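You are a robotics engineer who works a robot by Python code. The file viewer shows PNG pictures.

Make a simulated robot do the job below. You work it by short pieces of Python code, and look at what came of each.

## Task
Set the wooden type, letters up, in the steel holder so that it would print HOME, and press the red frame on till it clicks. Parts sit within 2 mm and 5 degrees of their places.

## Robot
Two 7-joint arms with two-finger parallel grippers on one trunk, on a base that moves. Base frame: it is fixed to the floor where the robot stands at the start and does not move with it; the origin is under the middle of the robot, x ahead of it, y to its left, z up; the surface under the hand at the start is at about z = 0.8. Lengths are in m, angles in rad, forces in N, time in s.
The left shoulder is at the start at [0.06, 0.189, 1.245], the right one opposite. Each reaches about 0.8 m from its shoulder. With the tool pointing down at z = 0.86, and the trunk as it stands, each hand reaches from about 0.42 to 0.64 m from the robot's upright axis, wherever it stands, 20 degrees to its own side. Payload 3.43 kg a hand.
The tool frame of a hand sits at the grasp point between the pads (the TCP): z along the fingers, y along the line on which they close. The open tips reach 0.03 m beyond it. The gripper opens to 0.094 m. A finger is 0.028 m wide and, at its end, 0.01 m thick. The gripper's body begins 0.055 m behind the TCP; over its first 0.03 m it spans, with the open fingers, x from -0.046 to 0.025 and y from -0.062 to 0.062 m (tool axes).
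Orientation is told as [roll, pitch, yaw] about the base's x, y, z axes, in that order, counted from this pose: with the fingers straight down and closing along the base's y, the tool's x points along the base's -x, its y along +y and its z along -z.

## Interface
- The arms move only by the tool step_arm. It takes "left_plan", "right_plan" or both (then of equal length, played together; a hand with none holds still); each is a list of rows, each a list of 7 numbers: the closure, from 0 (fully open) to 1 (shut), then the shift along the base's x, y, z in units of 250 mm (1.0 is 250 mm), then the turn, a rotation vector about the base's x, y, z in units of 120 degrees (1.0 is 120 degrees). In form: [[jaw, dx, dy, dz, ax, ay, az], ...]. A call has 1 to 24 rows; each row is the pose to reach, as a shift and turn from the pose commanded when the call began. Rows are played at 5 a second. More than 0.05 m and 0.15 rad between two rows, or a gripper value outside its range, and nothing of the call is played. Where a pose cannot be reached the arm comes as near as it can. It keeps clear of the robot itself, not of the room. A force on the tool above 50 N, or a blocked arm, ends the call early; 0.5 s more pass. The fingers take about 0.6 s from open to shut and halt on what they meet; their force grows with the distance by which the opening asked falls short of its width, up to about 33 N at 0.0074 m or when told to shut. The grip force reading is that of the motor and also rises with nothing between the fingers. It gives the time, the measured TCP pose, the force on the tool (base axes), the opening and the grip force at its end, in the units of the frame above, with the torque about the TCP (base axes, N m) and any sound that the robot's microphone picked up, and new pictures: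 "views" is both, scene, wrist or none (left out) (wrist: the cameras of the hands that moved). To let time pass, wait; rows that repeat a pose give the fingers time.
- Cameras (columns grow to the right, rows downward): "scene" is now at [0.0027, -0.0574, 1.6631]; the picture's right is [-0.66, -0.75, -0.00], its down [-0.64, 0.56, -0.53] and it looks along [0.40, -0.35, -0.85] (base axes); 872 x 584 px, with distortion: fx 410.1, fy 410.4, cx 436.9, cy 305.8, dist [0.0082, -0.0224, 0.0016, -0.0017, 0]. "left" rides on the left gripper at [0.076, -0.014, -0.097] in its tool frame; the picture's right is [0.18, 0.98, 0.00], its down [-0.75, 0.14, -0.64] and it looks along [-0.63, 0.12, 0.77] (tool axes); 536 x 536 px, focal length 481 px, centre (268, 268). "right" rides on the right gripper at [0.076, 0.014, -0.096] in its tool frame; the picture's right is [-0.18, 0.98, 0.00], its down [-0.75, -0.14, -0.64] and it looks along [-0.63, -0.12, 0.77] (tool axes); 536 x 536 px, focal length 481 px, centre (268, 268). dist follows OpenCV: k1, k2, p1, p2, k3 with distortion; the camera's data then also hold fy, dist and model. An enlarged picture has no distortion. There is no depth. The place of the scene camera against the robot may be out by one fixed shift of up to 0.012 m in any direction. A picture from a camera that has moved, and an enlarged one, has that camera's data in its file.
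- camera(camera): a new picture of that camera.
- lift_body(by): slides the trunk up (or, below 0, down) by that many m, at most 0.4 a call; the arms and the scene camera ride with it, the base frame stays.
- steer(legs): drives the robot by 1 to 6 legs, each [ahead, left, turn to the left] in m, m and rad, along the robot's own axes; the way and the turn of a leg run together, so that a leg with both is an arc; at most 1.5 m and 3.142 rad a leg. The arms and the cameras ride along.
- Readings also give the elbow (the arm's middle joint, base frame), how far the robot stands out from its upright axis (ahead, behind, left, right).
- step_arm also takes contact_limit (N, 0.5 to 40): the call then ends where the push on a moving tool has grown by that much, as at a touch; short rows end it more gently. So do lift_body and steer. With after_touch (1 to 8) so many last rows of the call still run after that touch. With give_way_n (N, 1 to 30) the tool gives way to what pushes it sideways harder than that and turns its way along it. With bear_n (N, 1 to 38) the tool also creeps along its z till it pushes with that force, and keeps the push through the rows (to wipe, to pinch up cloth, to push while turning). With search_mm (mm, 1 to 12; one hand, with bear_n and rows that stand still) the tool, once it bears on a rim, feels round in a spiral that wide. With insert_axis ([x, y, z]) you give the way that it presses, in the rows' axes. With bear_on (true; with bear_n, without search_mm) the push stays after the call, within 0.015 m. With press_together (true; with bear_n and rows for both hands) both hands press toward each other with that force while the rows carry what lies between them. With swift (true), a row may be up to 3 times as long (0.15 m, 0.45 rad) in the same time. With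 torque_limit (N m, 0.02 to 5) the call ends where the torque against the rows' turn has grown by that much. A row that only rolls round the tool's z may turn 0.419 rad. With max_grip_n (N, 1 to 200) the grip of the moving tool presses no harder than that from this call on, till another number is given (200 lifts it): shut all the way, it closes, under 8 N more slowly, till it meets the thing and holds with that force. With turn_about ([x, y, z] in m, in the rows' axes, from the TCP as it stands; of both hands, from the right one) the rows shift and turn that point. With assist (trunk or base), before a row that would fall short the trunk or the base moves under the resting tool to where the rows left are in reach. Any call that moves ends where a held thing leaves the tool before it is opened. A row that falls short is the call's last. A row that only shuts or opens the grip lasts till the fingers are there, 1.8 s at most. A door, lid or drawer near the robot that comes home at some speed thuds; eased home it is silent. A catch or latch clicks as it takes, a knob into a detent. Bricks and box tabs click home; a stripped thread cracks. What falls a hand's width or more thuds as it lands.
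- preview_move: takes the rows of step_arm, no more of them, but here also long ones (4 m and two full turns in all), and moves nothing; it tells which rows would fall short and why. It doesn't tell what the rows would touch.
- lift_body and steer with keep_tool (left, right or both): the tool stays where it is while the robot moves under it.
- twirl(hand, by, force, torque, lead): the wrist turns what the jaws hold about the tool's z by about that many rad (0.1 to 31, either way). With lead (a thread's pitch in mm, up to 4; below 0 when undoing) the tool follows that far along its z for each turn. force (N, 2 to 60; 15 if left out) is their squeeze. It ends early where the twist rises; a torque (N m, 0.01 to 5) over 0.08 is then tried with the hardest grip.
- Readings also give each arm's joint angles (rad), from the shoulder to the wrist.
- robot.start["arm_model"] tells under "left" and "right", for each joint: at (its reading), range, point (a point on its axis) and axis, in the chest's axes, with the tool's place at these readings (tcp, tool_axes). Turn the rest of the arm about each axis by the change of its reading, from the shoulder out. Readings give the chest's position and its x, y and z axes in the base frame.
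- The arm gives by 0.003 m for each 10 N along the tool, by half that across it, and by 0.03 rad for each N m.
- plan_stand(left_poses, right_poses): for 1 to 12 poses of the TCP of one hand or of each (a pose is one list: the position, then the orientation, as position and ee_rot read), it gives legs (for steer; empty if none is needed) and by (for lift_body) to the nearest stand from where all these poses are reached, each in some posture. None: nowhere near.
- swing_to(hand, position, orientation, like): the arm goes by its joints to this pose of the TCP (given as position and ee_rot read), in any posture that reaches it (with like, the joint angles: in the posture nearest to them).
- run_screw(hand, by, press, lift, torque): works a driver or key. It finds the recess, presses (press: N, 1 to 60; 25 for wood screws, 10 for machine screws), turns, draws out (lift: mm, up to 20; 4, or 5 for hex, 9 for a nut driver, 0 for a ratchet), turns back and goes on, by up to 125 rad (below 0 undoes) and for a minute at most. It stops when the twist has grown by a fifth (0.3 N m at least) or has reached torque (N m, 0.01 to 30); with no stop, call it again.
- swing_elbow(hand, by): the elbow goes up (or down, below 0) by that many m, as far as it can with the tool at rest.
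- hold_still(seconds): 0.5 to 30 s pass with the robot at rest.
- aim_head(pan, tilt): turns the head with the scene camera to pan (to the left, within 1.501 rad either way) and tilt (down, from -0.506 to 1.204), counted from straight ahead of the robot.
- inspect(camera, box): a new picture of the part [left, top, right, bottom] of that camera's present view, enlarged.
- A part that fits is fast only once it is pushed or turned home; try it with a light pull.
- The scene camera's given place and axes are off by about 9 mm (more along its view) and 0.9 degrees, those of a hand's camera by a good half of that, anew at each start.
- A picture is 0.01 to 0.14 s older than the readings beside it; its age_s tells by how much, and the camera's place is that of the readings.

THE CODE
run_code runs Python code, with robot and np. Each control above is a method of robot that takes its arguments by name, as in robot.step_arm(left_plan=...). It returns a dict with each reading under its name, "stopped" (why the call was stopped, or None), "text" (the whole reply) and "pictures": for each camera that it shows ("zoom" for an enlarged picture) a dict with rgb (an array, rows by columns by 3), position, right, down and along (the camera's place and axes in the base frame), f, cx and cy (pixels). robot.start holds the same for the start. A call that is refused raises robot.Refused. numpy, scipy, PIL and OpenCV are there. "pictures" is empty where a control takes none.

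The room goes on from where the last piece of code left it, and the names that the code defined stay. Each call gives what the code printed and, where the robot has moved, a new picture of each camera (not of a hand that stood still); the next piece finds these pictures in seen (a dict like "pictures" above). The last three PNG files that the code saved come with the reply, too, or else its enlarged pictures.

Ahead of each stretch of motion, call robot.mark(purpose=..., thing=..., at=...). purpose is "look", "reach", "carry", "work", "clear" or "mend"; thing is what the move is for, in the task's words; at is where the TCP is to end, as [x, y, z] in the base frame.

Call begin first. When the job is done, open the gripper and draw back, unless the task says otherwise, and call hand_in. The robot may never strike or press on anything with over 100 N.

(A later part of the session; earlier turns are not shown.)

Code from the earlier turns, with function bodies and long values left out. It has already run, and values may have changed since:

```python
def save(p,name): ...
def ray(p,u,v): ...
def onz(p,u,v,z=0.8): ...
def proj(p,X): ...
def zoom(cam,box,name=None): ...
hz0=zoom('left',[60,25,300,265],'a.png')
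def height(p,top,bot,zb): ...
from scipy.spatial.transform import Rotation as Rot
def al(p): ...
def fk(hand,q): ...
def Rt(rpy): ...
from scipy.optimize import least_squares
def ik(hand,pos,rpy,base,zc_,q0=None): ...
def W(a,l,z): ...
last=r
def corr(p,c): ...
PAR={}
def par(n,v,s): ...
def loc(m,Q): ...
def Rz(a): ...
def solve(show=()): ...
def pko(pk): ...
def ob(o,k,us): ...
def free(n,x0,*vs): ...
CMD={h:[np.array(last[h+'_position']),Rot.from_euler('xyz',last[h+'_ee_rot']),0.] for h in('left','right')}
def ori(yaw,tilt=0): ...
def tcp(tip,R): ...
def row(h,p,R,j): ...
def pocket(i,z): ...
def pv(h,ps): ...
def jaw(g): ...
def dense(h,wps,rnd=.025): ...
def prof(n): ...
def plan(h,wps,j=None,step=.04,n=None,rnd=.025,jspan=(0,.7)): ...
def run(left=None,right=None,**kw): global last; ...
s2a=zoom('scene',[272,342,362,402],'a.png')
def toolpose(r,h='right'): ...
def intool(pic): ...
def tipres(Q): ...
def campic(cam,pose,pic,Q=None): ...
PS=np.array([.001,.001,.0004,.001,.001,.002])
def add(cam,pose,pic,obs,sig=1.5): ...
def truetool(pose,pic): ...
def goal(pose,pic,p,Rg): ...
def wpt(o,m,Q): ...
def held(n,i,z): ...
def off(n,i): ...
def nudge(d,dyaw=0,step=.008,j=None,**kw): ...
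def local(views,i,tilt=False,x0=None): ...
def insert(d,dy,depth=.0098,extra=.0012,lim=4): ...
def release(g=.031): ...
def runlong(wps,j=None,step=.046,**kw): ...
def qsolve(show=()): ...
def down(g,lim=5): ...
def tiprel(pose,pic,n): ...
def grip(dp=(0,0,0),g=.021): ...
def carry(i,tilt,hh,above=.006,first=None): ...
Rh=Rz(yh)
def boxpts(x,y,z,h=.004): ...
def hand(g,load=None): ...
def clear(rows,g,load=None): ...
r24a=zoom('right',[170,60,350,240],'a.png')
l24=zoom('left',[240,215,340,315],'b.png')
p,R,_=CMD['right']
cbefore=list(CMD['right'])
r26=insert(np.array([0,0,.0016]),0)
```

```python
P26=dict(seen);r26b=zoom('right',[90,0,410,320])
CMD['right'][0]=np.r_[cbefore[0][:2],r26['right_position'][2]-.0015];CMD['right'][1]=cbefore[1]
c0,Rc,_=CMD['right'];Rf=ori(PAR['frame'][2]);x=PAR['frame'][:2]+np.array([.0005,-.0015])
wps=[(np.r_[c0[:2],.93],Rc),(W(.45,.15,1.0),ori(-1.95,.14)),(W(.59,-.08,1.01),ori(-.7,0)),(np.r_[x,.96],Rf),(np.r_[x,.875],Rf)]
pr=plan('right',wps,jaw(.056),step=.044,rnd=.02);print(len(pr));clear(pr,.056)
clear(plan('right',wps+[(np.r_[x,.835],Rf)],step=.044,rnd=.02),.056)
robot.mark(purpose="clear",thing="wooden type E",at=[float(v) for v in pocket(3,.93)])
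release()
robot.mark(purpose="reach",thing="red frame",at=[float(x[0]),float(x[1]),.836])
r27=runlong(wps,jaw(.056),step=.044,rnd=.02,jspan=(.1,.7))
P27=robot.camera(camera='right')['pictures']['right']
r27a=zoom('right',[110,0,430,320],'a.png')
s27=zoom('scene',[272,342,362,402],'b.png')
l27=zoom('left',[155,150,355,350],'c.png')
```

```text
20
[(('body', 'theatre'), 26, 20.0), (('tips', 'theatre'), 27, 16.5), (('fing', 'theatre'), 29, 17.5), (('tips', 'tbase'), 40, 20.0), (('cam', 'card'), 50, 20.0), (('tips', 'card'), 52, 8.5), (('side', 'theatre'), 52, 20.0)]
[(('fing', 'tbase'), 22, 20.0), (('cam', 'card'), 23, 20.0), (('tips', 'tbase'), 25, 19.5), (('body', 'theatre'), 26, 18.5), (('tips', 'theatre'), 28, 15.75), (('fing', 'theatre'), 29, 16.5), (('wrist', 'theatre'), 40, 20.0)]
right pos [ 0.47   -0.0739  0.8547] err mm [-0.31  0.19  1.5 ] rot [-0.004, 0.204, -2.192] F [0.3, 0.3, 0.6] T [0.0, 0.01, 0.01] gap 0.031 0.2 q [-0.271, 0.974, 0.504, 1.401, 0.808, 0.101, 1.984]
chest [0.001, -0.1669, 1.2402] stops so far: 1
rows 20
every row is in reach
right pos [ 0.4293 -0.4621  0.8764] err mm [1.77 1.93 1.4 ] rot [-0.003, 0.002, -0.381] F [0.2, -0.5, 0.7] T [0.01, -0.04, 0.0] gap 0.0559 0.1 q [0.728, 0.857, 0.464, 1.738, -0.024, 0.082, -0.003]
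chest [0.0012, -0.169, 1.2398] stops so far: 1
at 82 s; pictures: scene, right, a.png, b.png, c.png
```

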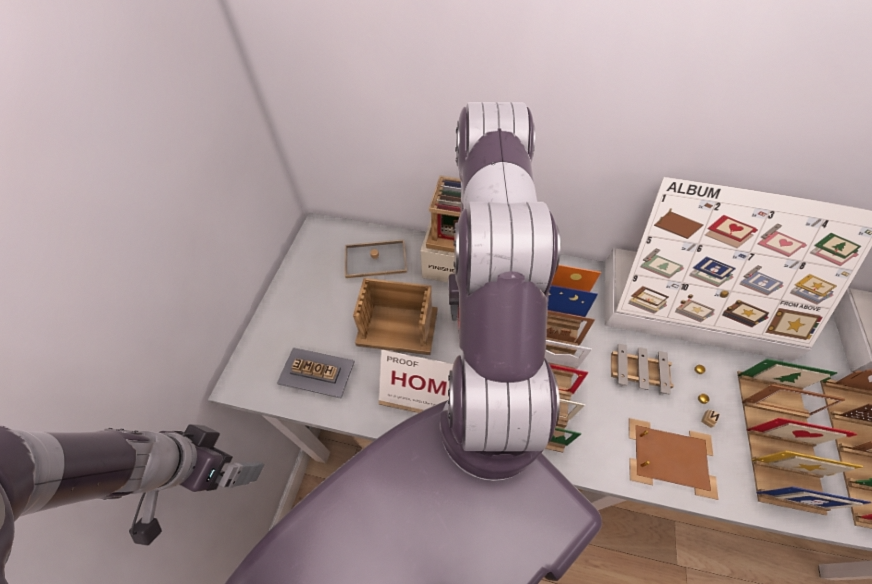

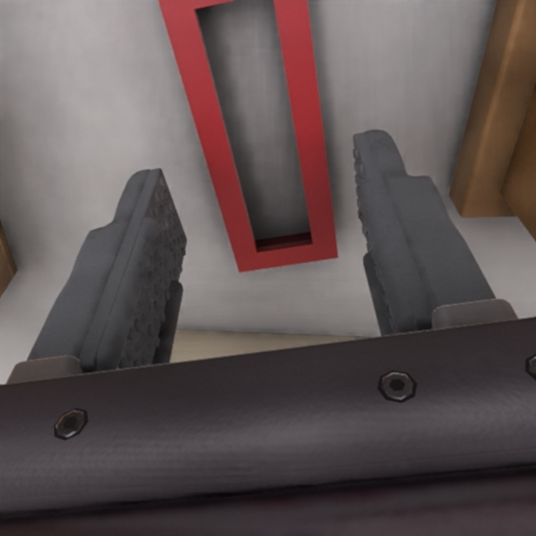

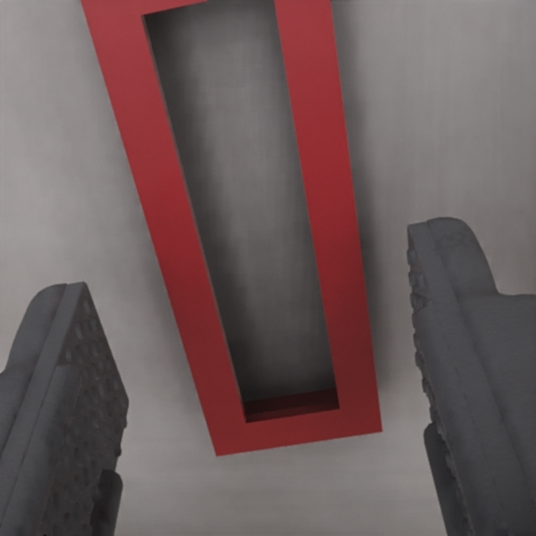

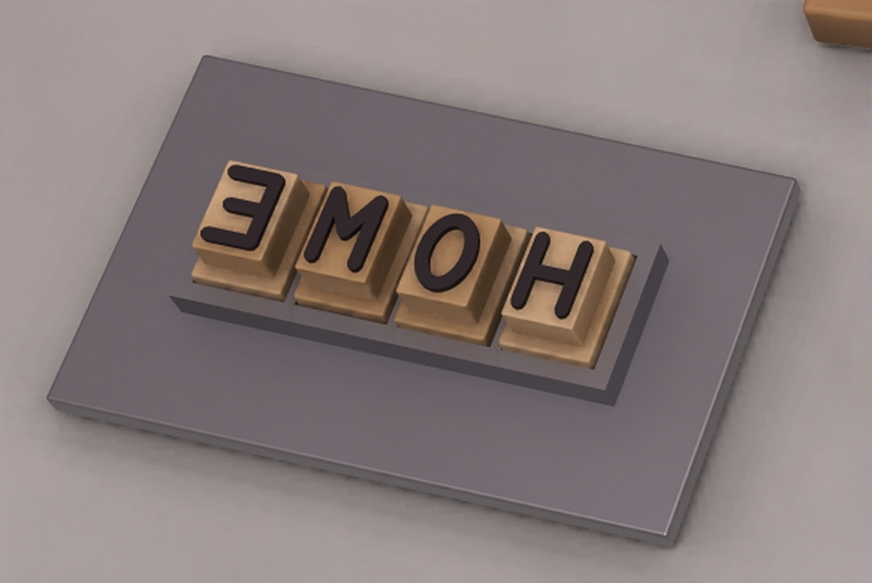

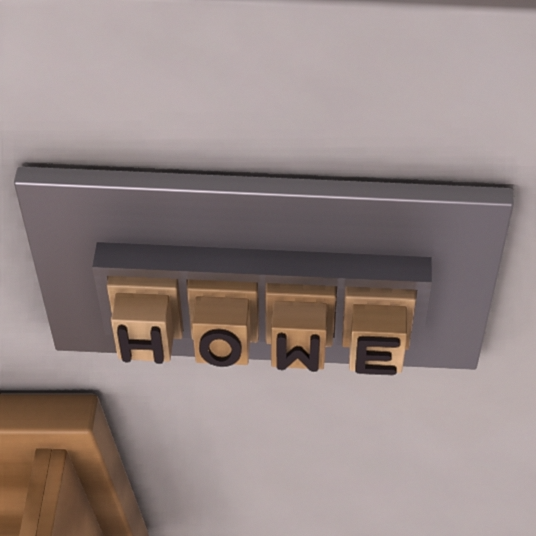

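```python
par('pl',[.148,.089],.005);loc0=loc
def loc(m,Q):
    if m[0]=='pl': return np.array([m[1]*Q['pl'][0]/2,m[2]*Q['pl'][1]/2,Q['ho'][2]])
    return loc0(m,Q)
add('scene','S2',s2a,ob('hold','pl',[(669,541),(52,404),(208,64),(796,187)]),2)
add('left','L_0',hz0,ob('hold','pl',[(179,36),(512,358),(344,492),(12,232)]),1.5)
add('left','L27',l27,ob('hold','pl',[(14,182),(513,206),(477,369),(56,349)])+ob('hold','ot',[(93,266),(432,282)])+ob('hold','ob',[(97,242),(431,257)]),1)
add('right','R27',r27a,ob('frame','f1',[(217,456),None,None,(382,431)])+ob('frame','fw',[(246,422),(142,15),None,(339,408)]),1)
qsolve(['right','zt','frame','fr','pl','ho','hold']);tiprel('R27',r27a,'frame')
Rg=ori(PAR['frame'][2]);pg=tcp([*PAR['frame'][:2],PAR['zt'][0]+.0045],Rg);g=goal('R27',r27a,pg,Rg)
assert np.linalg.norm((g[0]-CMD['right'][0])[:2])<.005
pr=plan('right',[(g[0]+[0,0,.02],g[1]),g],step=.011,rnd=.003);pr+=[[jaw(.043)]+pr[-1][1:],[1.]+pr[-1][1:]]
r28=run(right=pr)
r28a=zoom('right',[90,0,450,360],'a.png')
```

```text
, ('R9', 4.2), ('R9', 0.5), ('R17', 2.9), ('R21', 2.7), ('S2', 1.5), ('L_0', 1.5), ('L27', 1.0), ('R27', 0.7)]
right [-0.0001  0.0026 -0.0026  0.0018  0.0047  0.0027] +- [0.0004 0.0006 0.0008 0.0027 0.0022 0.0015]
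zt [0.8005] +- [0.0009]
frame [ 0.4268 -0.463  -0.3802] +- [0.0005 0.0005 0.0018]
fr [0.1126 0.0433 0.0176 0.0938 0.0238] +- [0.0003 0.0002 0.0004 0.0003 0.0002]
pl [0.1498 0.0892] +- [0.0005 0.0004]
ho [0.1061 0.0367 0.0079 0.0178] +- [0.0003 0.0002 0.0007 0.0007]
hold [ 0.452  -0.0981 -2.1973] +- [0.0007 0.0007 0.0018]

tip rel frame [ 1.23 -0.05 47.39] [-0.0019  0.0021  0.0002]
right pos [ 0.425  -0.4642  0.8332] err mm [-1.33 -0.64  1.09] rot [-0.003, 0.003, -0.381] F [0.0, 0.0, 1.8] T [-0.03, -0.03, 0.01] gap 0.0426 32.1 q [0.73, 0.984, 0.489, 1.634, -0.054, 0.037, 0.024]
chest [0.0012, -0.1689, 1.2398] stops so far: 1
at 86 s; pictures: scene, right, a.png
```

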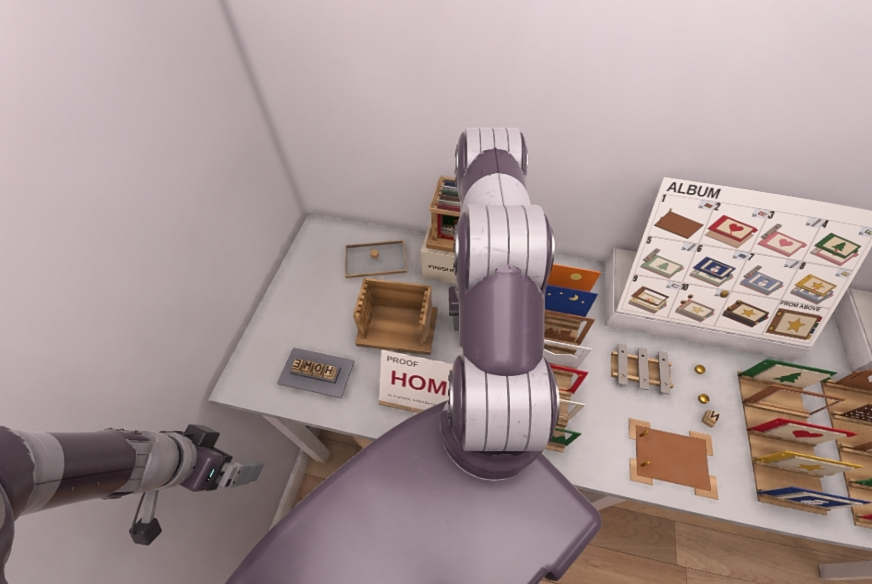

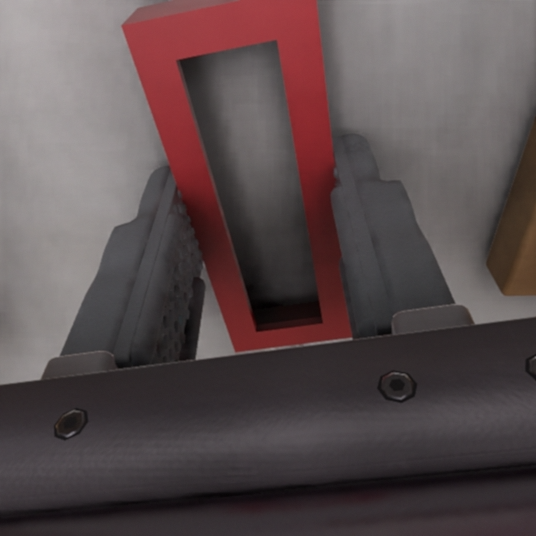

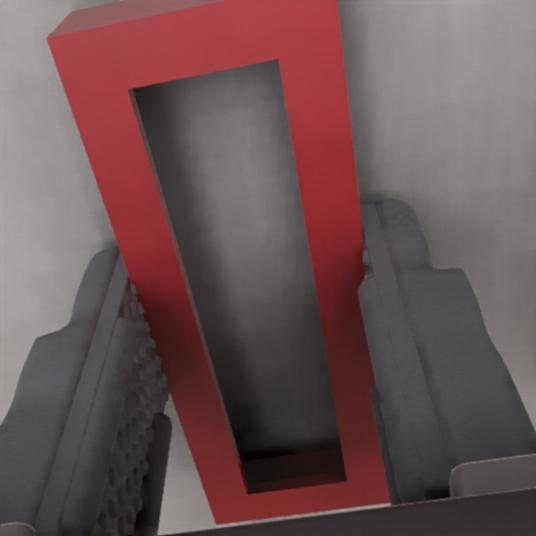

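```python
c0,Rc,_=CMD['right'];yh=PAR['hold'][2];Rb=Rot.from_euler('z',yh+np.pi-PAR['frame'][2])*Rc
hc=np.r_[PAR['hold'][:2]+[-.0003,-.0018],.872]
wps=[(np.r_[c0[:2],.985],Rc),(W(.58,-.06,1.005),ori(-.15)),(W(.45,.15,.995),ori(.8)),(np.r_[hc[:2],.94],Rb),(hc,Rb)]
load=boxpts((-.057,.057),(-.022,.022),(.015,.034))
pr=plan('right',wps,step=.044,rnd=.02);print(len(pr));clear(pr,.043,load)
robot.mark(purpose="carry",thing="red frame",at=[float(hc[0]),float(hc[1]),.845])
r29=runlong(wps,step=.044,rnd=.02)
P29=robot.camera(camera='right')['pictures']['right']
r29a=zoom('right',[90,0,450,360],'a.png')
s29=zoom('scene',[272,342,362,402],'b.png')
l29=zoom('left',[170,185,340,355],'c.png')
```

```text
17
[(('cam', 'card'), 20, 0.0), (('body', 'theatre'), 26, 0.75), (('fing', 'tbase'), 27, 0.0), (('load', 'theatre'), 31, 4.75), (('tips', 'tbase'), 32, 0.5), (('tips', 'theatre'), 34, 4.75), (('load', 'tbase'), 37, 0.75)]
rows 17
every row is in reach
right pos [ 0.4519 -0.0983  0.876 ] err mm [0.16 1.61 4.  ] rot [0.003, 0.003, 0.95] F [0.2, 0.6, -0.1] T [0.03, 0.02, -0.02] gap 0.0426 31.8 q [-0.279, 0.972, 0.387, 1.485, 0.007, 0.298, -0.356]
chest [0.0028, -0.1673, 1.2407] stops so far: 1
at 90 s; pictures: scene, right, a.png, b.png, c.png
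```

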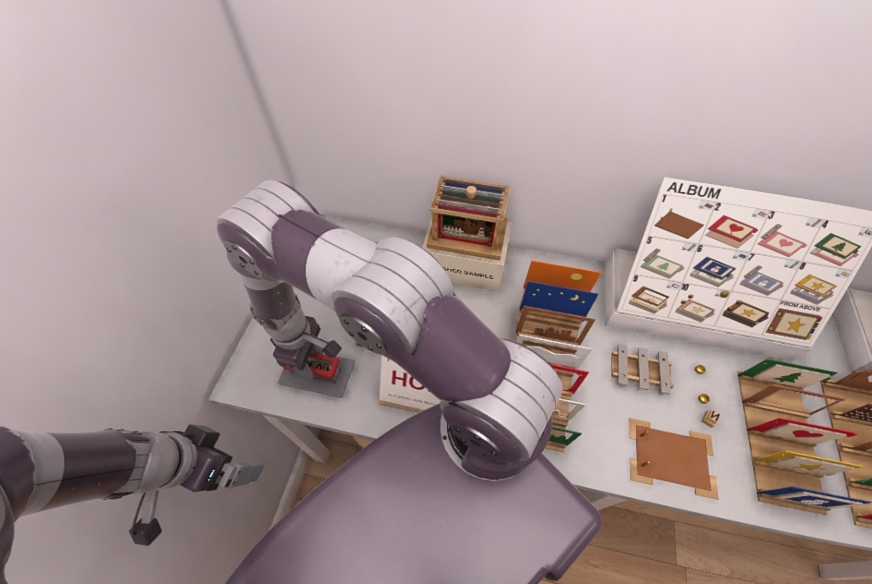

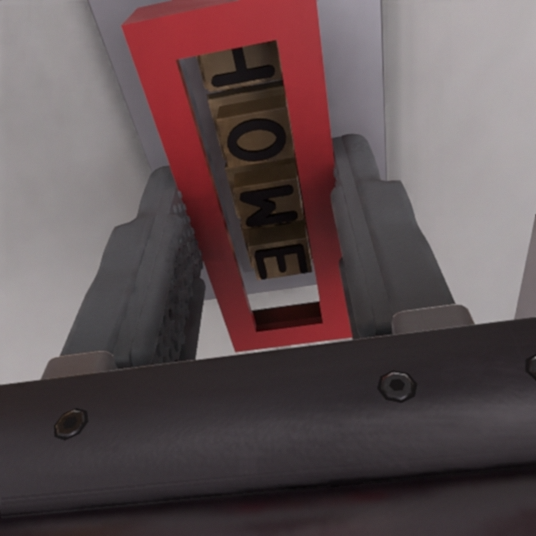

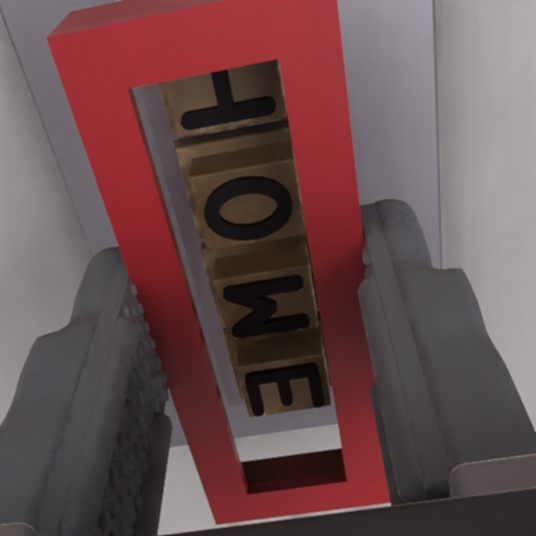

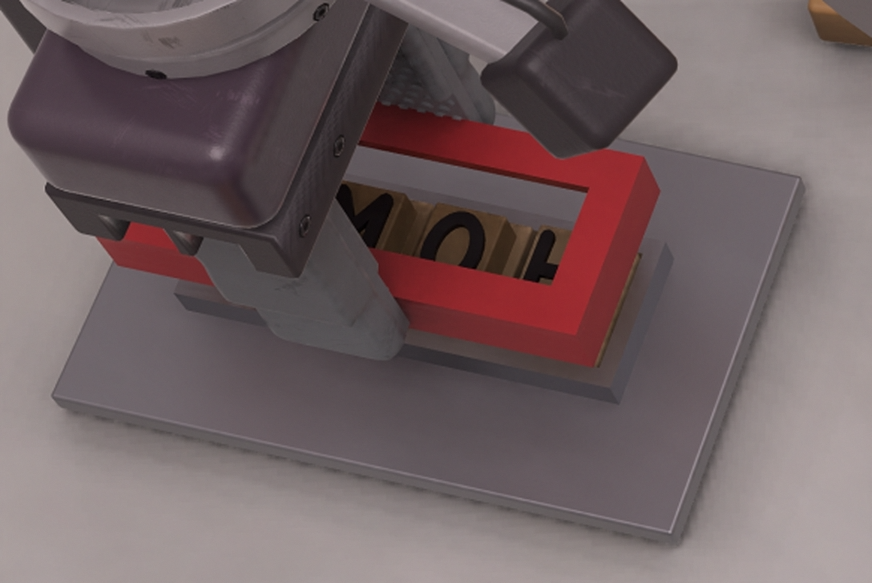

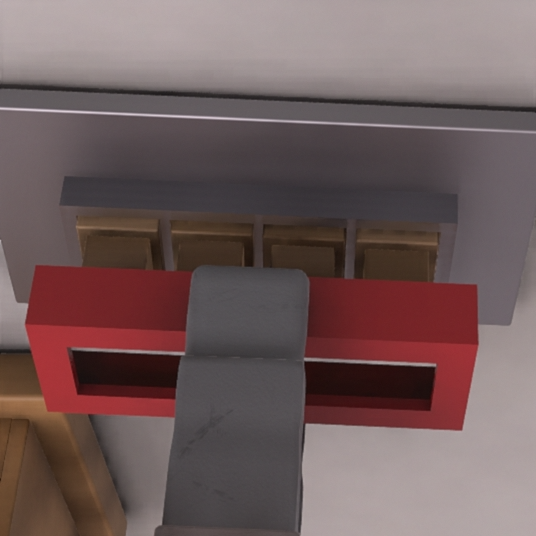

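```python
def localf(views,z0=.04):
    def f(x):
        res=[];Rr=Rz(x[2])@Rot.from_euler('xy',x[4:6]).as_matrix()
        for k,(cam,pic,obs,lines) in enumerate(views):
            Q=dict(PAR);Q['tmp']=x[6+6*k:12+6*k];res.append(Q['tmp']/PS);cp=campic(cam,'tmp',pic,Q)
            w=lambda o,m: Rr@loc(m,Q)+[x[0],x[1],Q['zt'][0]+x[3]] if o=='p' else wpt(o,m,Q)
            res.append((proj(cp,np.array([w(o,m) for o,m,_ in obs]))-np.array([u for *_,u in obs])).ravel())
            for o,m1,m2,us in lines:
                a,b=proj(cp,np.array([w(o,m1),w(o,m2)]));n=np.array([a[1]-b[1],b[0]-a[0]]);n/=np.linalg.norm(n);res.append((np.array(us)-a)@n)
        res.append(x[4:6]/.01);return np.concatenate(res)
    s=least_squares(f,np.r_[PAR['hold'],z0,np.zeros(2+6*len(views))],x_scale=.001,loss='soft_l1',f_scale=1.5);x=s.x
    sd=np.sqrt(np.diag(np.linalg.inv(s.jac.T@s.jac)))
    d=Rz(PAR['hold'][2]).T@np.r_[x[:2]-PAR['hold'][:2],x[3]-PAR['ho'][3]];dy=x[2]-PAR['hold'][2]
    print('offset mm',(d*1e3).round(2),'yaw',np.degrees(dy).round(2),'tilt',np.degrees(x[4:6]).round(2),'maxres',np.abs(s.fun).max().round(1),'sd',(sd[:6]*1e3).round(2));return d,dy,x[4:6]
FR=ob('p','fw',[(279,59),(347,481),(248,494),(129,89)])+ob('p','f1',[None,None,(217,525),(48,39)])+ob('p','f0',[None,None,None,(70,12)])
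def PLN(r_,l_,f_): return [('hold',('pl',1,-1),('pl',-1,-1),r_),('hold',('pl',1,1),('pl',-1,1),l_)]+([('hold',('pl',-1,1),('pl',-1,-1),f_)] if f_ else [])+[('p',('f1',1,-1),('f1',-1,-1),[(338,2),(390,500)])]
d,dy,tl_=localf([('right',r29a,FR,PLN([(433,0),(440,267)],[(0,8),(91,255)],[(170,448),(335,425)])),
('left',l29,ob('p','f0',[(36,265),(476,285)])+ob('p','f1',[(26,323),(478,344),(463,431),(48,412)])+ob('p','fw',[(69,346),(438,363),(431,410),(77,395)])+ob('hold','ob',[(64,176),(457,194)])+ob('hold','ot',[(60,206),(457,223)])+ob('hold','pl',[None,None,(511,325),(17,302)]),[]),
('scene',s29,ob('p','f1',[(576,334),None,None,(644,156)])+ob('p','f0',[(595,367),(115,264),None,(661,191)])+ob('p','fw',[(552,285),None,None,(590,188)])+ob('hold','pl',[(671,532),(52,395),None,(800,177)])+ob('hold','ob',[(620,404),None,None,(674,257)])+ob('hold','ot',[None,(174,295)]),[])])
```

```text
offset mm [-0.89 -0.37 22.69] yaw 0.28 tilt [0.14 0.18] maxres 3.5 sd [0.14 0.12 1.77 0.18 4.16 2.07]
at 90 s; pictures: none, as the robot has not moved
```

```python
r30=nudge([-d[0]*.7,-d[1],-(d[2]-.003)],-dy,step=.007)
r30a=zoom('right',[90,0,450,360],'a.png')
P30=robot.camera(camera='right')['pictures']['right']
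s30=zoom('scene',[272,342,362,402],'b.png')
l30=zoom('left',[178,190,333,345],'c.png')
```

```text
right pos [ 0.4517 -0.0994  0.8544] err mm [0.03 1.24 2.09] rot [0.003, 0.004, 0.941] F [-0.3, 0.9, 0.3] T [-0.02, -0.02, -0.01] gap 0.0426 31.9 q [-0.278, 1.031, 0.393, 1.443, 0.007, 0.279, -0.351]
chest [0.003, -0.1673, 1.2407] stops so far: 1
at 91 s; pictures: scene, right, a.png, b.png, c.png
```

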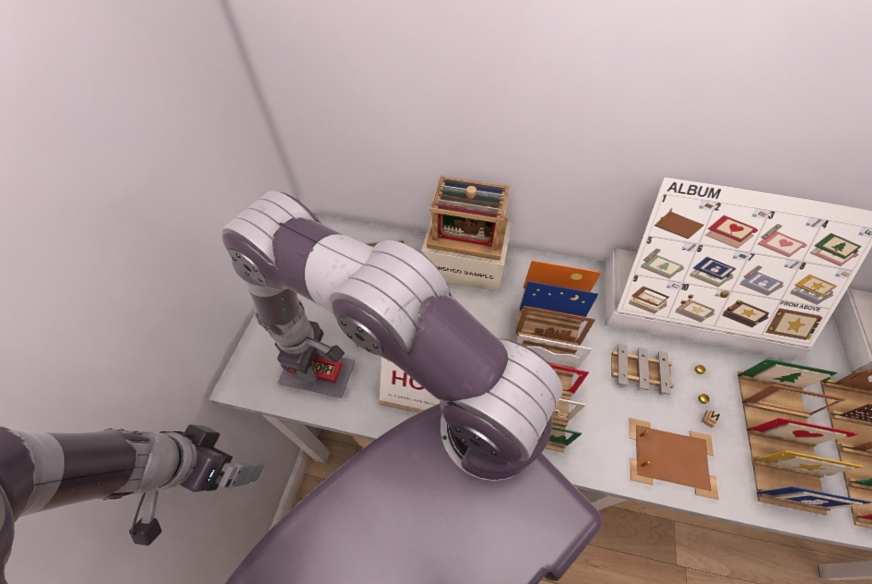

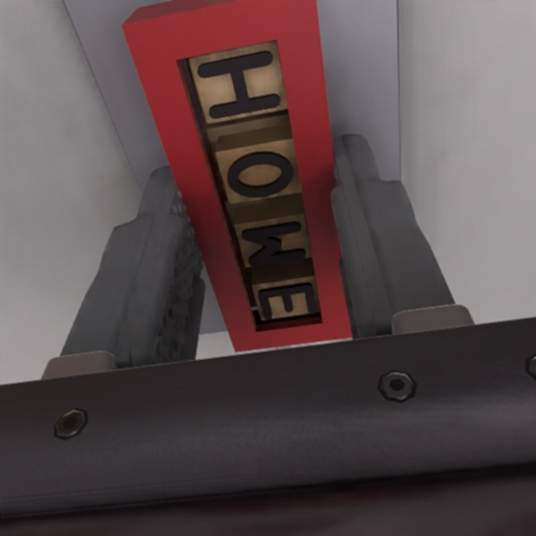

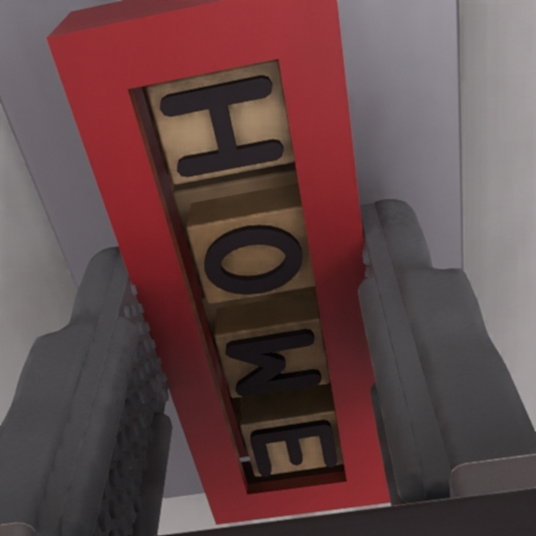

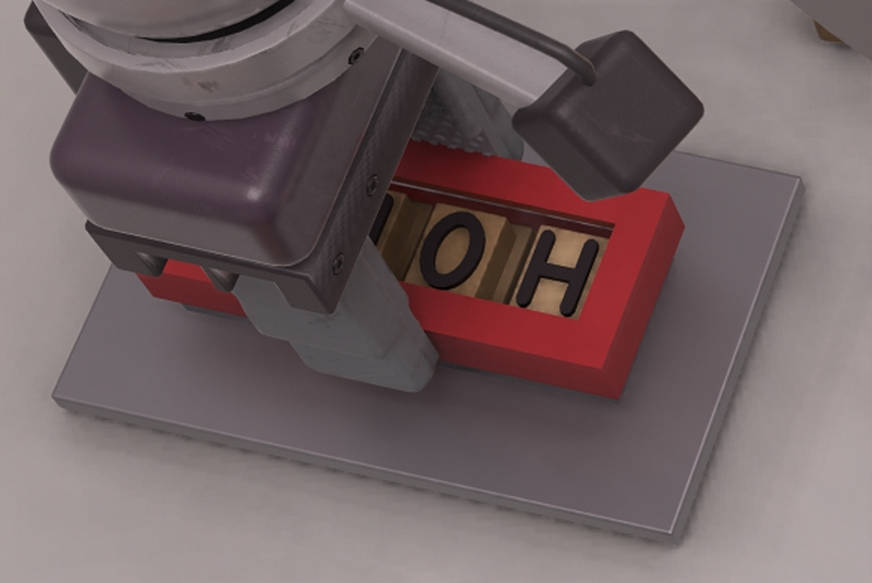

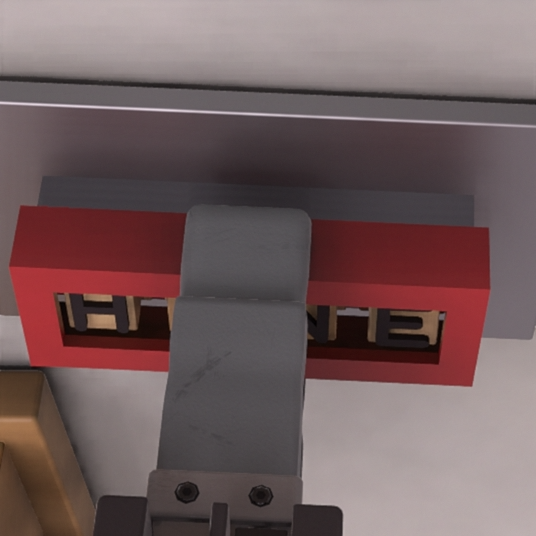

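```python
d,dy,tl_=localf([('right',r30a,FR,PLN([(457,0),(463,268)],[(0,98),(78,286)],[(163,498),(205,492)])),
('left',l30,ob('p','f0',[(21,206),(488,228)])+ob('p','f1',[(10,266),(490,290),(473,386),(32,365)])+ob('p','fw',[(55,292),(446,311),(439,363),(63,346)])+ob('hold','ob',[(43,176),(474,195)])+ob('hold','pl',[None,None,(533,338)]),[('hold',('pl',1,-1),('pl',-1,-1),[(0,102),(535,125)])]),
('scene',s30,ob('p','f1',[(602,368),None,None,(669,193)])+ob('p','f0',[(620,400),(154,297),None,(685,228)])+ob('p','fw',[(579,321),None,None,(616,225)])+ob('hold','pl',[(671,532),(52,395),None,(800,177)]),[])],.02)
```

```text
offset mm [0.35 0.64 2.35] yaw -0.17 tilt [-0.14  0.06] maxres 1.6 sd [0.15 0.13 1.69 0.19 4.15 2.  ]
at 91 s; pictures: none, as the robot has not moved
```

```python
cbefore=list(CMD['right']);zf0=last['right_position'][2]
r31=insert(np.array([.0003,.00055,d[2]]),dy*.7,extra=.0005,lim=5)
r31a=zoom('right',[90,0,450,360],'a.png')
s31=zoom('scene',[272,342,362,402],'b.png')
l31=zoom('left',[178,190,333,345],'c.png')
```

```text
right pos [ 0.4505 -0.0997  0.8431] err mm [-0.9   0.37  3.44] rot [-0.002, 0.004, 0.942] F [0.5, -1.5, 3.0] T [-0.07, -0.07, 0.01] gap 0.0426 31.8 q [-0.281, 1.065, 0.394, 1.417, -0.007, 0.265, -0.335]
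chest [0.0023, -0.1672, 1.2408] heard: snap
stops so far: 1
went down mm 11.300000000000088 expected 12.152361702037307
at 93 s; pictures: scene, right, a.png, b.png, c.png
```

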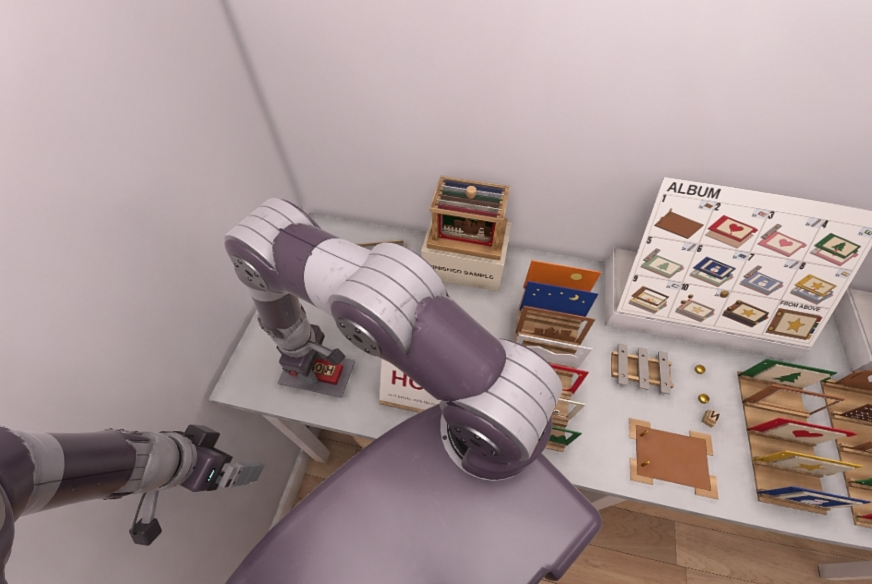

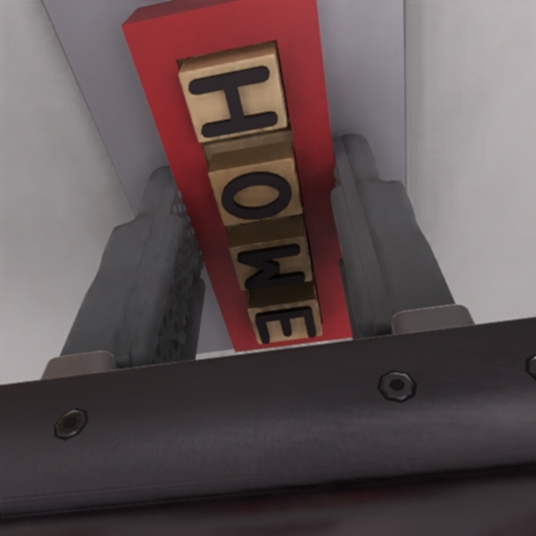

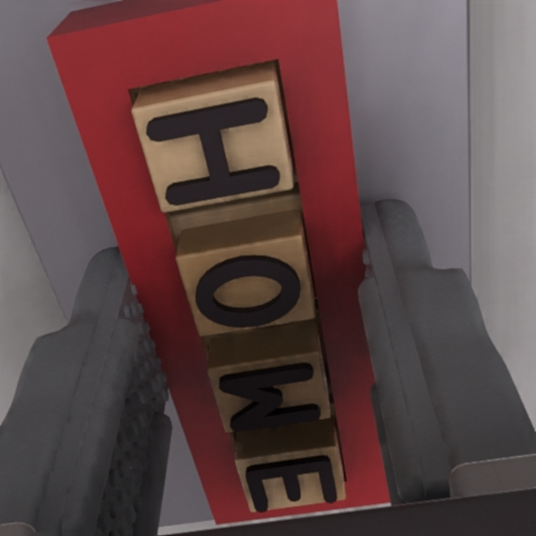

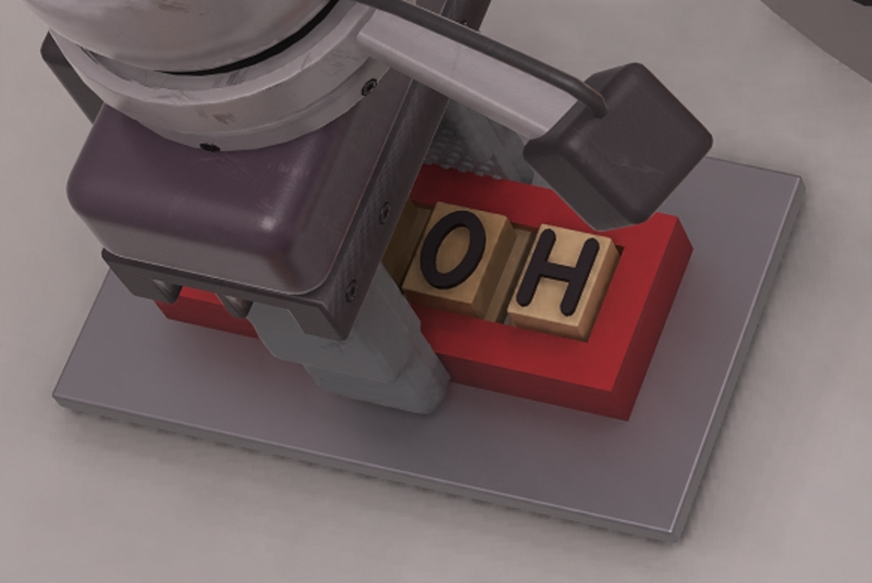

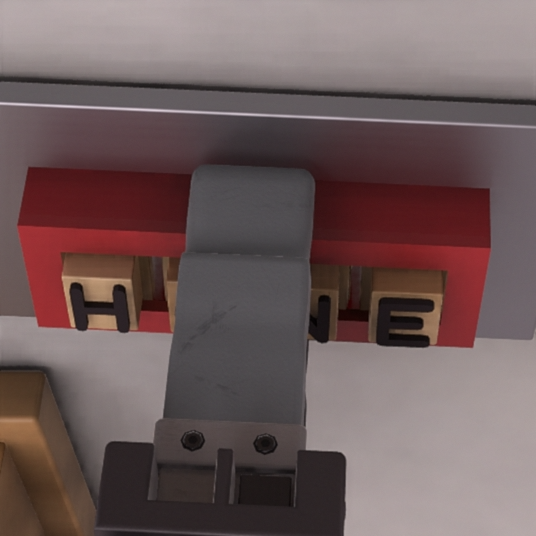

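```python
print(r31['text'])
d,dy,tl_=localf([('right',r31a,FR,PLN([(468,0),(470,275)],[(0,163),(66,326)],[(160,526),(215,518)])),
('left',l31,ob('p','f0',[(28,167),(489,189)])+ob('p','f1',[(18,225),(491,249),(473,348),(38,326)])+ob('p','fw',[(62,253),(448,271)])+ob('hold','pl',[None,None,(533,338)]),[('hold',('pl',1,-1),('pl',-1,-1),[(0,102),(535,125)])]),
('scene',s31,ob('p','f1',[(611,389),None,None,(678,214)])+ob('p','f0',[(629,421),(167,319),None,(694,249)])+ob('p','fw',[(588,342),None,None,(624,247)])+ob('hold','pl',[(671,532),(52,395),None,(800,177)]),[])],.01)
print('rim over plate',PAR['ho'][3]-PAR['ho'][2])
robot.mark(purpose="work",thing="red frame",at=[float(v) for v in r31['right_position']])
p,R,_=CMD['right'];cpress=list(CMD['right'])
r32=run(right=[row('right',p,R,1.)]*5,bear_n=12)
l32=zoom('left',[178,190,333,345],'c.png')
```

```text
time: 93.1
left_position: [0.2703, 0.0544, 0.9891]
left_ee_rot: [-0.001, -0.249, -0.8]
left_contact_force: [0.2, 0.3, 1.0]
left_torque: [0.0, 0.02, -0.02]
left_finger_gap: 0.0942
left_grip_force: 0.0
left_joint angles: [-0.077, -0.225, 1.344, 1.689, 0.824, 0.293, -1.831]
left_elbow: [0.1172, 0.06, 1.4378]
right_position: [0.4505, -0.0997, 0.8431]
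right_ee_rot: [-0.002, 0.004, 0.942]
right_contact_force: [0.5, -1.5, 3.0]
right_torque: [-0.07, -0.07, 0.01]
right_finger_gap: 0.0426
right_grip_force: 31.8
right_joint angles: [-0.281, 1.065, 0.394, 1.417, -0.007, 0.265, -0.335]
right_elbow: [0.3646, -0.1613, 1.3014]
right joints allow a turn about the tool's z of: [3.316, -2.618]
trunk travel left (down, up): [-0.813, 0.177]
robot x, y, heading: [0.0003, -0.1654, 0.32]
stands out: [0.498, 0.262, 0.262, 0.269]
chest position: [0.0023, -0.1672, 1.2408]
chest axes: [[0.9493, 0.3143, -0.0011], [-0.3143, 0.9493, -0.0006], [0.0009, 0.0009, 1.0]]
head pan, tilt: [-0.719, 1.007]
heard: snap
stops so far: 1
offset mm [ 0.36 -0.15 -8.58] yaw -0.12 tilt [-0.02  0.1 ] maxres 4.1 sd [0.17 0.14 1.8  0.2  4.25 2.18]
rim over plate 0.009910701550668904
right pos [ 0.4505 -0.0997  0.8431] err mm [0. 0. 0.] rot [-0.001, 0.005, 0.941] F [-0.2, -2.6, 10.8] T [-0.14, -0.08, 0.05] gap 0.0426 31.8 q [-0.281, 1.068, 0.393, 1.412, -0.009, 0.271, -0.333]
chest [0.0009, -0.1673, 1.2399] stops so far: 1
at 94 s; pictures: scene, c.png
```

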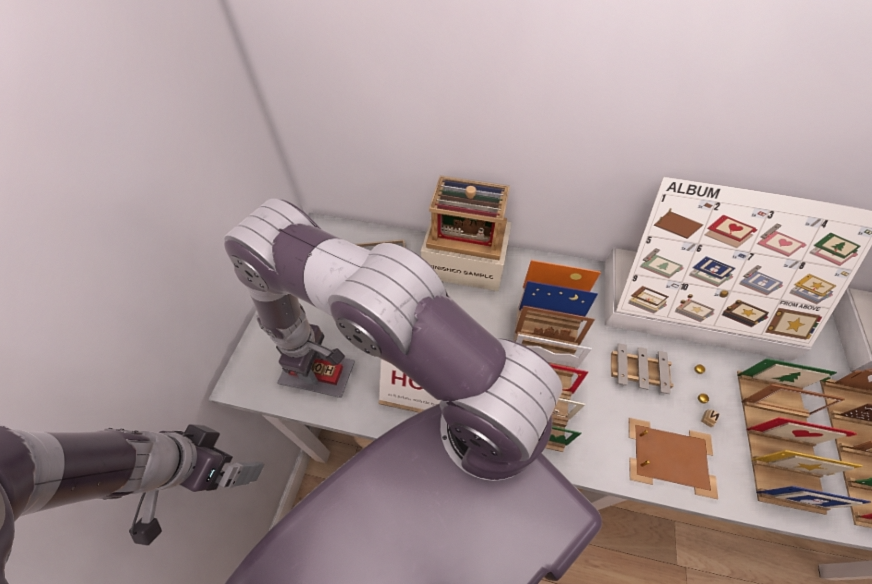

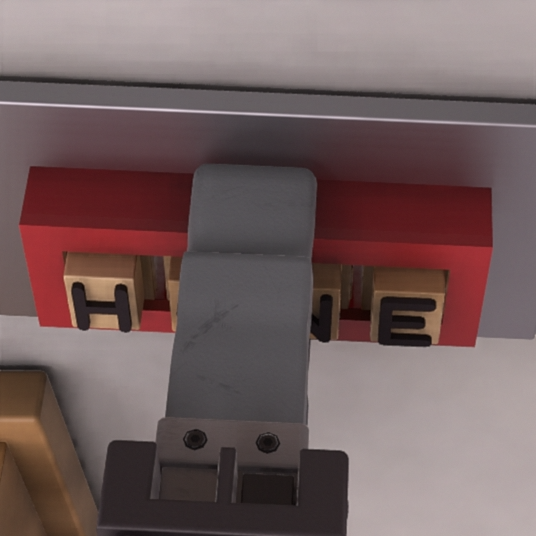

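```python
robot.mark(purpose="work",thing="red frame",at=[0.4505,-0.0997,0.844])
tot=0;stepz=.001
for i in range(5):
    p,R,_=CMD['right'];r33=run(right=[row('right',p+[0,0,stepz],R,1.)]*3);tot+=stepz
    Fz=r33['right_contact_force'][2];print('up',tot*1e3,'Fz',Fz)
    if Fz<-2.2 or r33['right_position'][2]>.8455: break
    stepz=float(np.clip((Fz+3)*.0003,.0005,.003))
l33=zoom('left',[178,190,333,345],'c.png')
```

```text
right pos [ 0.4505 -0.0997  0.8431] err mm [ 0.  0. -1.] rot [-0.001, 0.005, 0.941] F [-0.9, -3.8, 11.0] T [-0.12, -0.13, 0.02] gap 0.0426 31.8 q [-0.281, 1.068, 0.393, 1.412, -0.009, 0.271, -0.333]
chest [0.001, -0.1673, 1.2399] stops so far: 1
up 1.0 Fz 11.0
right pos [ 0.4505 -0.0997  0.8431] err mm [ 0.  0. -4.] rot [-0.001, 0.005, 0.941] F [-0.2, -3.1, 1.8] T [-0.1, -0.12, 0.03] gap 0.0426 32.2 q [-0.281, 1.065, 0.394, 1.415, -0.009, 0.267, -0.332]
chest [0.0004, -0.1669, 1.2402] stops so far: 1
up 4.0 Fz 1.8
right pos [ 0.4505 -0.0997  0.8431] err mm [ 0.    0.   -5.44] rot [-0.001, 0.005, 0.941] F [0.0, -1.7, -3.5] T [-0.08, -0.16, 0.02] gap 0.0426 32.3 q [-0.283, 1.063, 0.396, 1.419, -0.009, 0.265, -0.33]
chest [0.0014, -0.1678, 1.241] stops so far: 1
up 5.44 Fz -3.5
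at 96 s; pictures: scene, c.png
```

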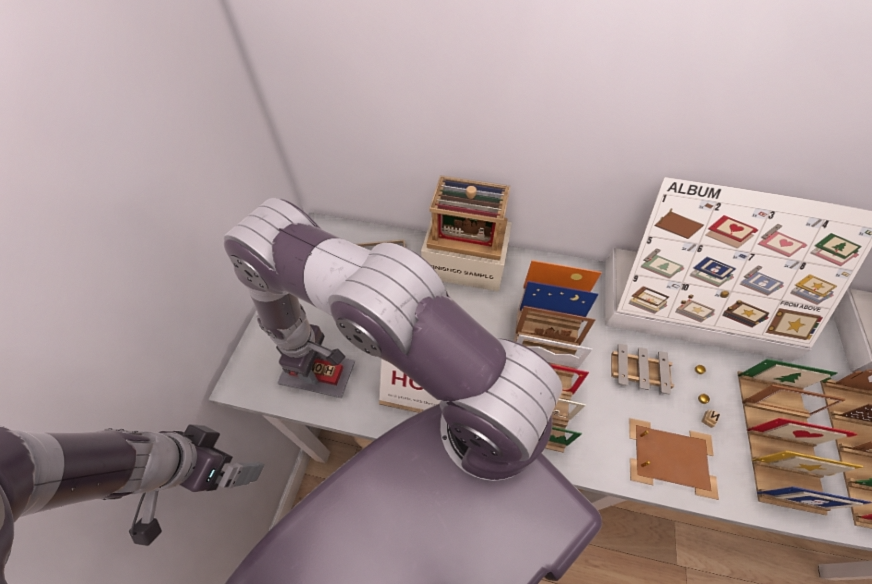

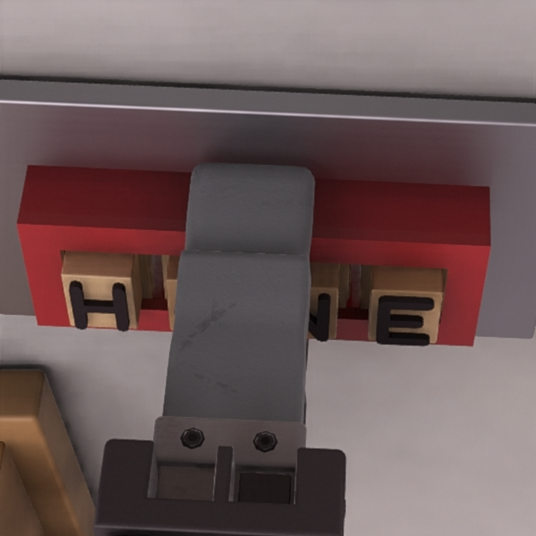

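```python
CMD['right'][0]=np.array([.4512,-.1003,.842])
p,R,_=CMD['right'];end=W(.44,.20,1.03)
robot.mark(purpose="clear",thing="red frame",at=[float(v) for v in end])
run(right=[row('right',p-[0,0,.0007],R,jaw(.06))])
r34=run(right=plan('right',[(np.r_[p[:2],.92],R),(end,R)],0.,step=.04))
s34=zoom('scene',[272,342,362,402],'a.png')
l34=zoom('left',[155,150,355,350],'b.png')
r34a=zoom('right',[130,0,370,240],'c.png')
```

```text
right pos [ 0.4519 -0.0982  0.8441] err mm [0.7 2.1 2.8] rot [-0.002, 0.003, 0.943] F [-0.3, 0.3, 0.4] T [0.0, -0.02, -0.01] gap 0.0597 0.0 q [-0.283, 1.063, 0.394, 1.417, -0.01, 0.269, -0.33]
chest [0.0009, -0.1674, 1.2411] stops so far: 1
right pos [ 0.4747 -0.0925  1.0301] err mm [0.51 1.01 0.1 ] rot [-0.002, 0.001, 0.942] F [-0.2, -0.4, 0.1] T [0.03, 0.0, -0.01] gap 0.0934 0.1 q [-0.265, 0.637, 0.279, 1.606, -0.002, 0.618, -0.356]
chest [0.0014, -0.1664, 1.2415] stops so far: 1
at 99 s; pictures: scene, right, a.png, b.png, c.png
```

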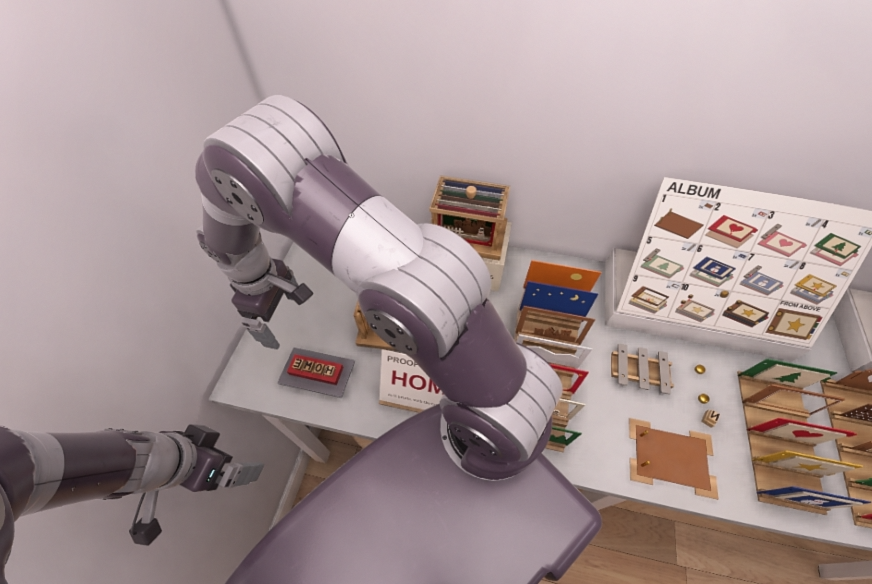

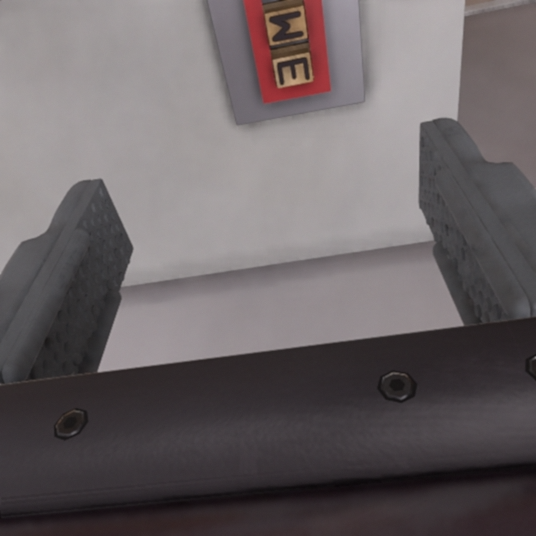

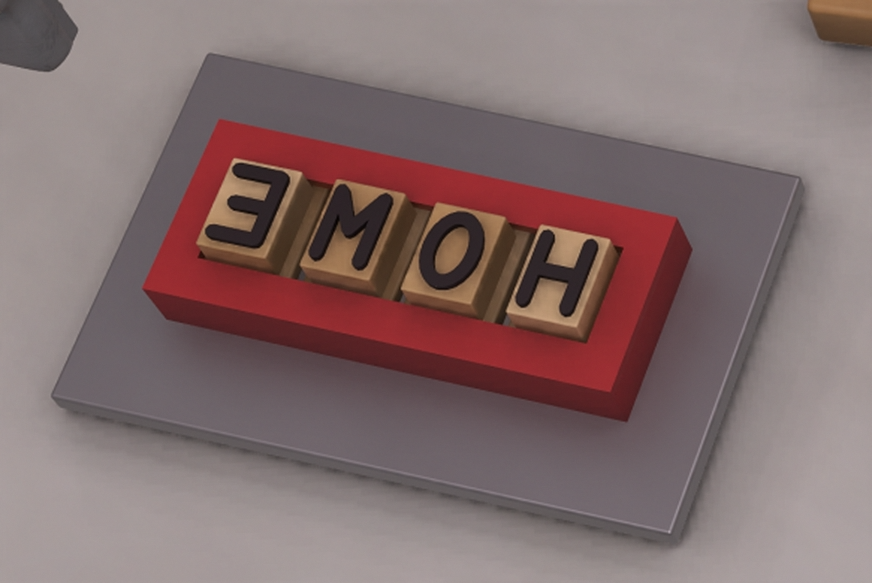

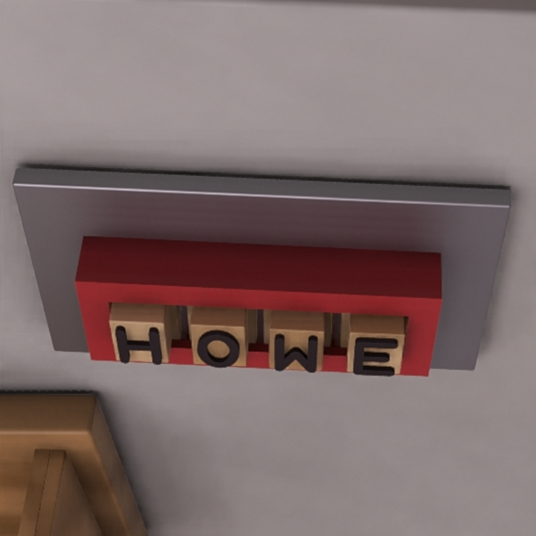

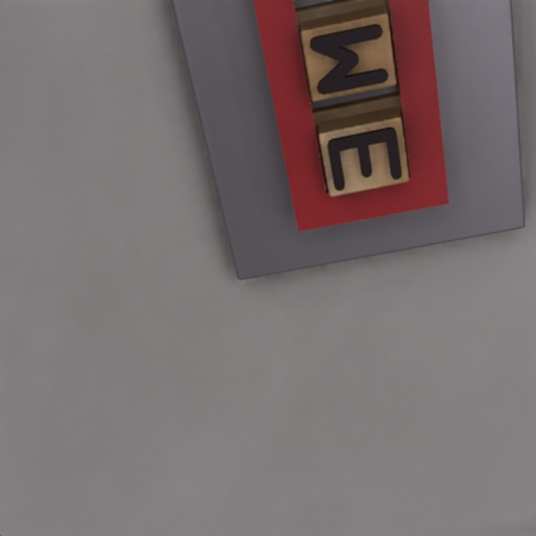

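Request:
hand_in()

```text
Handed in.
```

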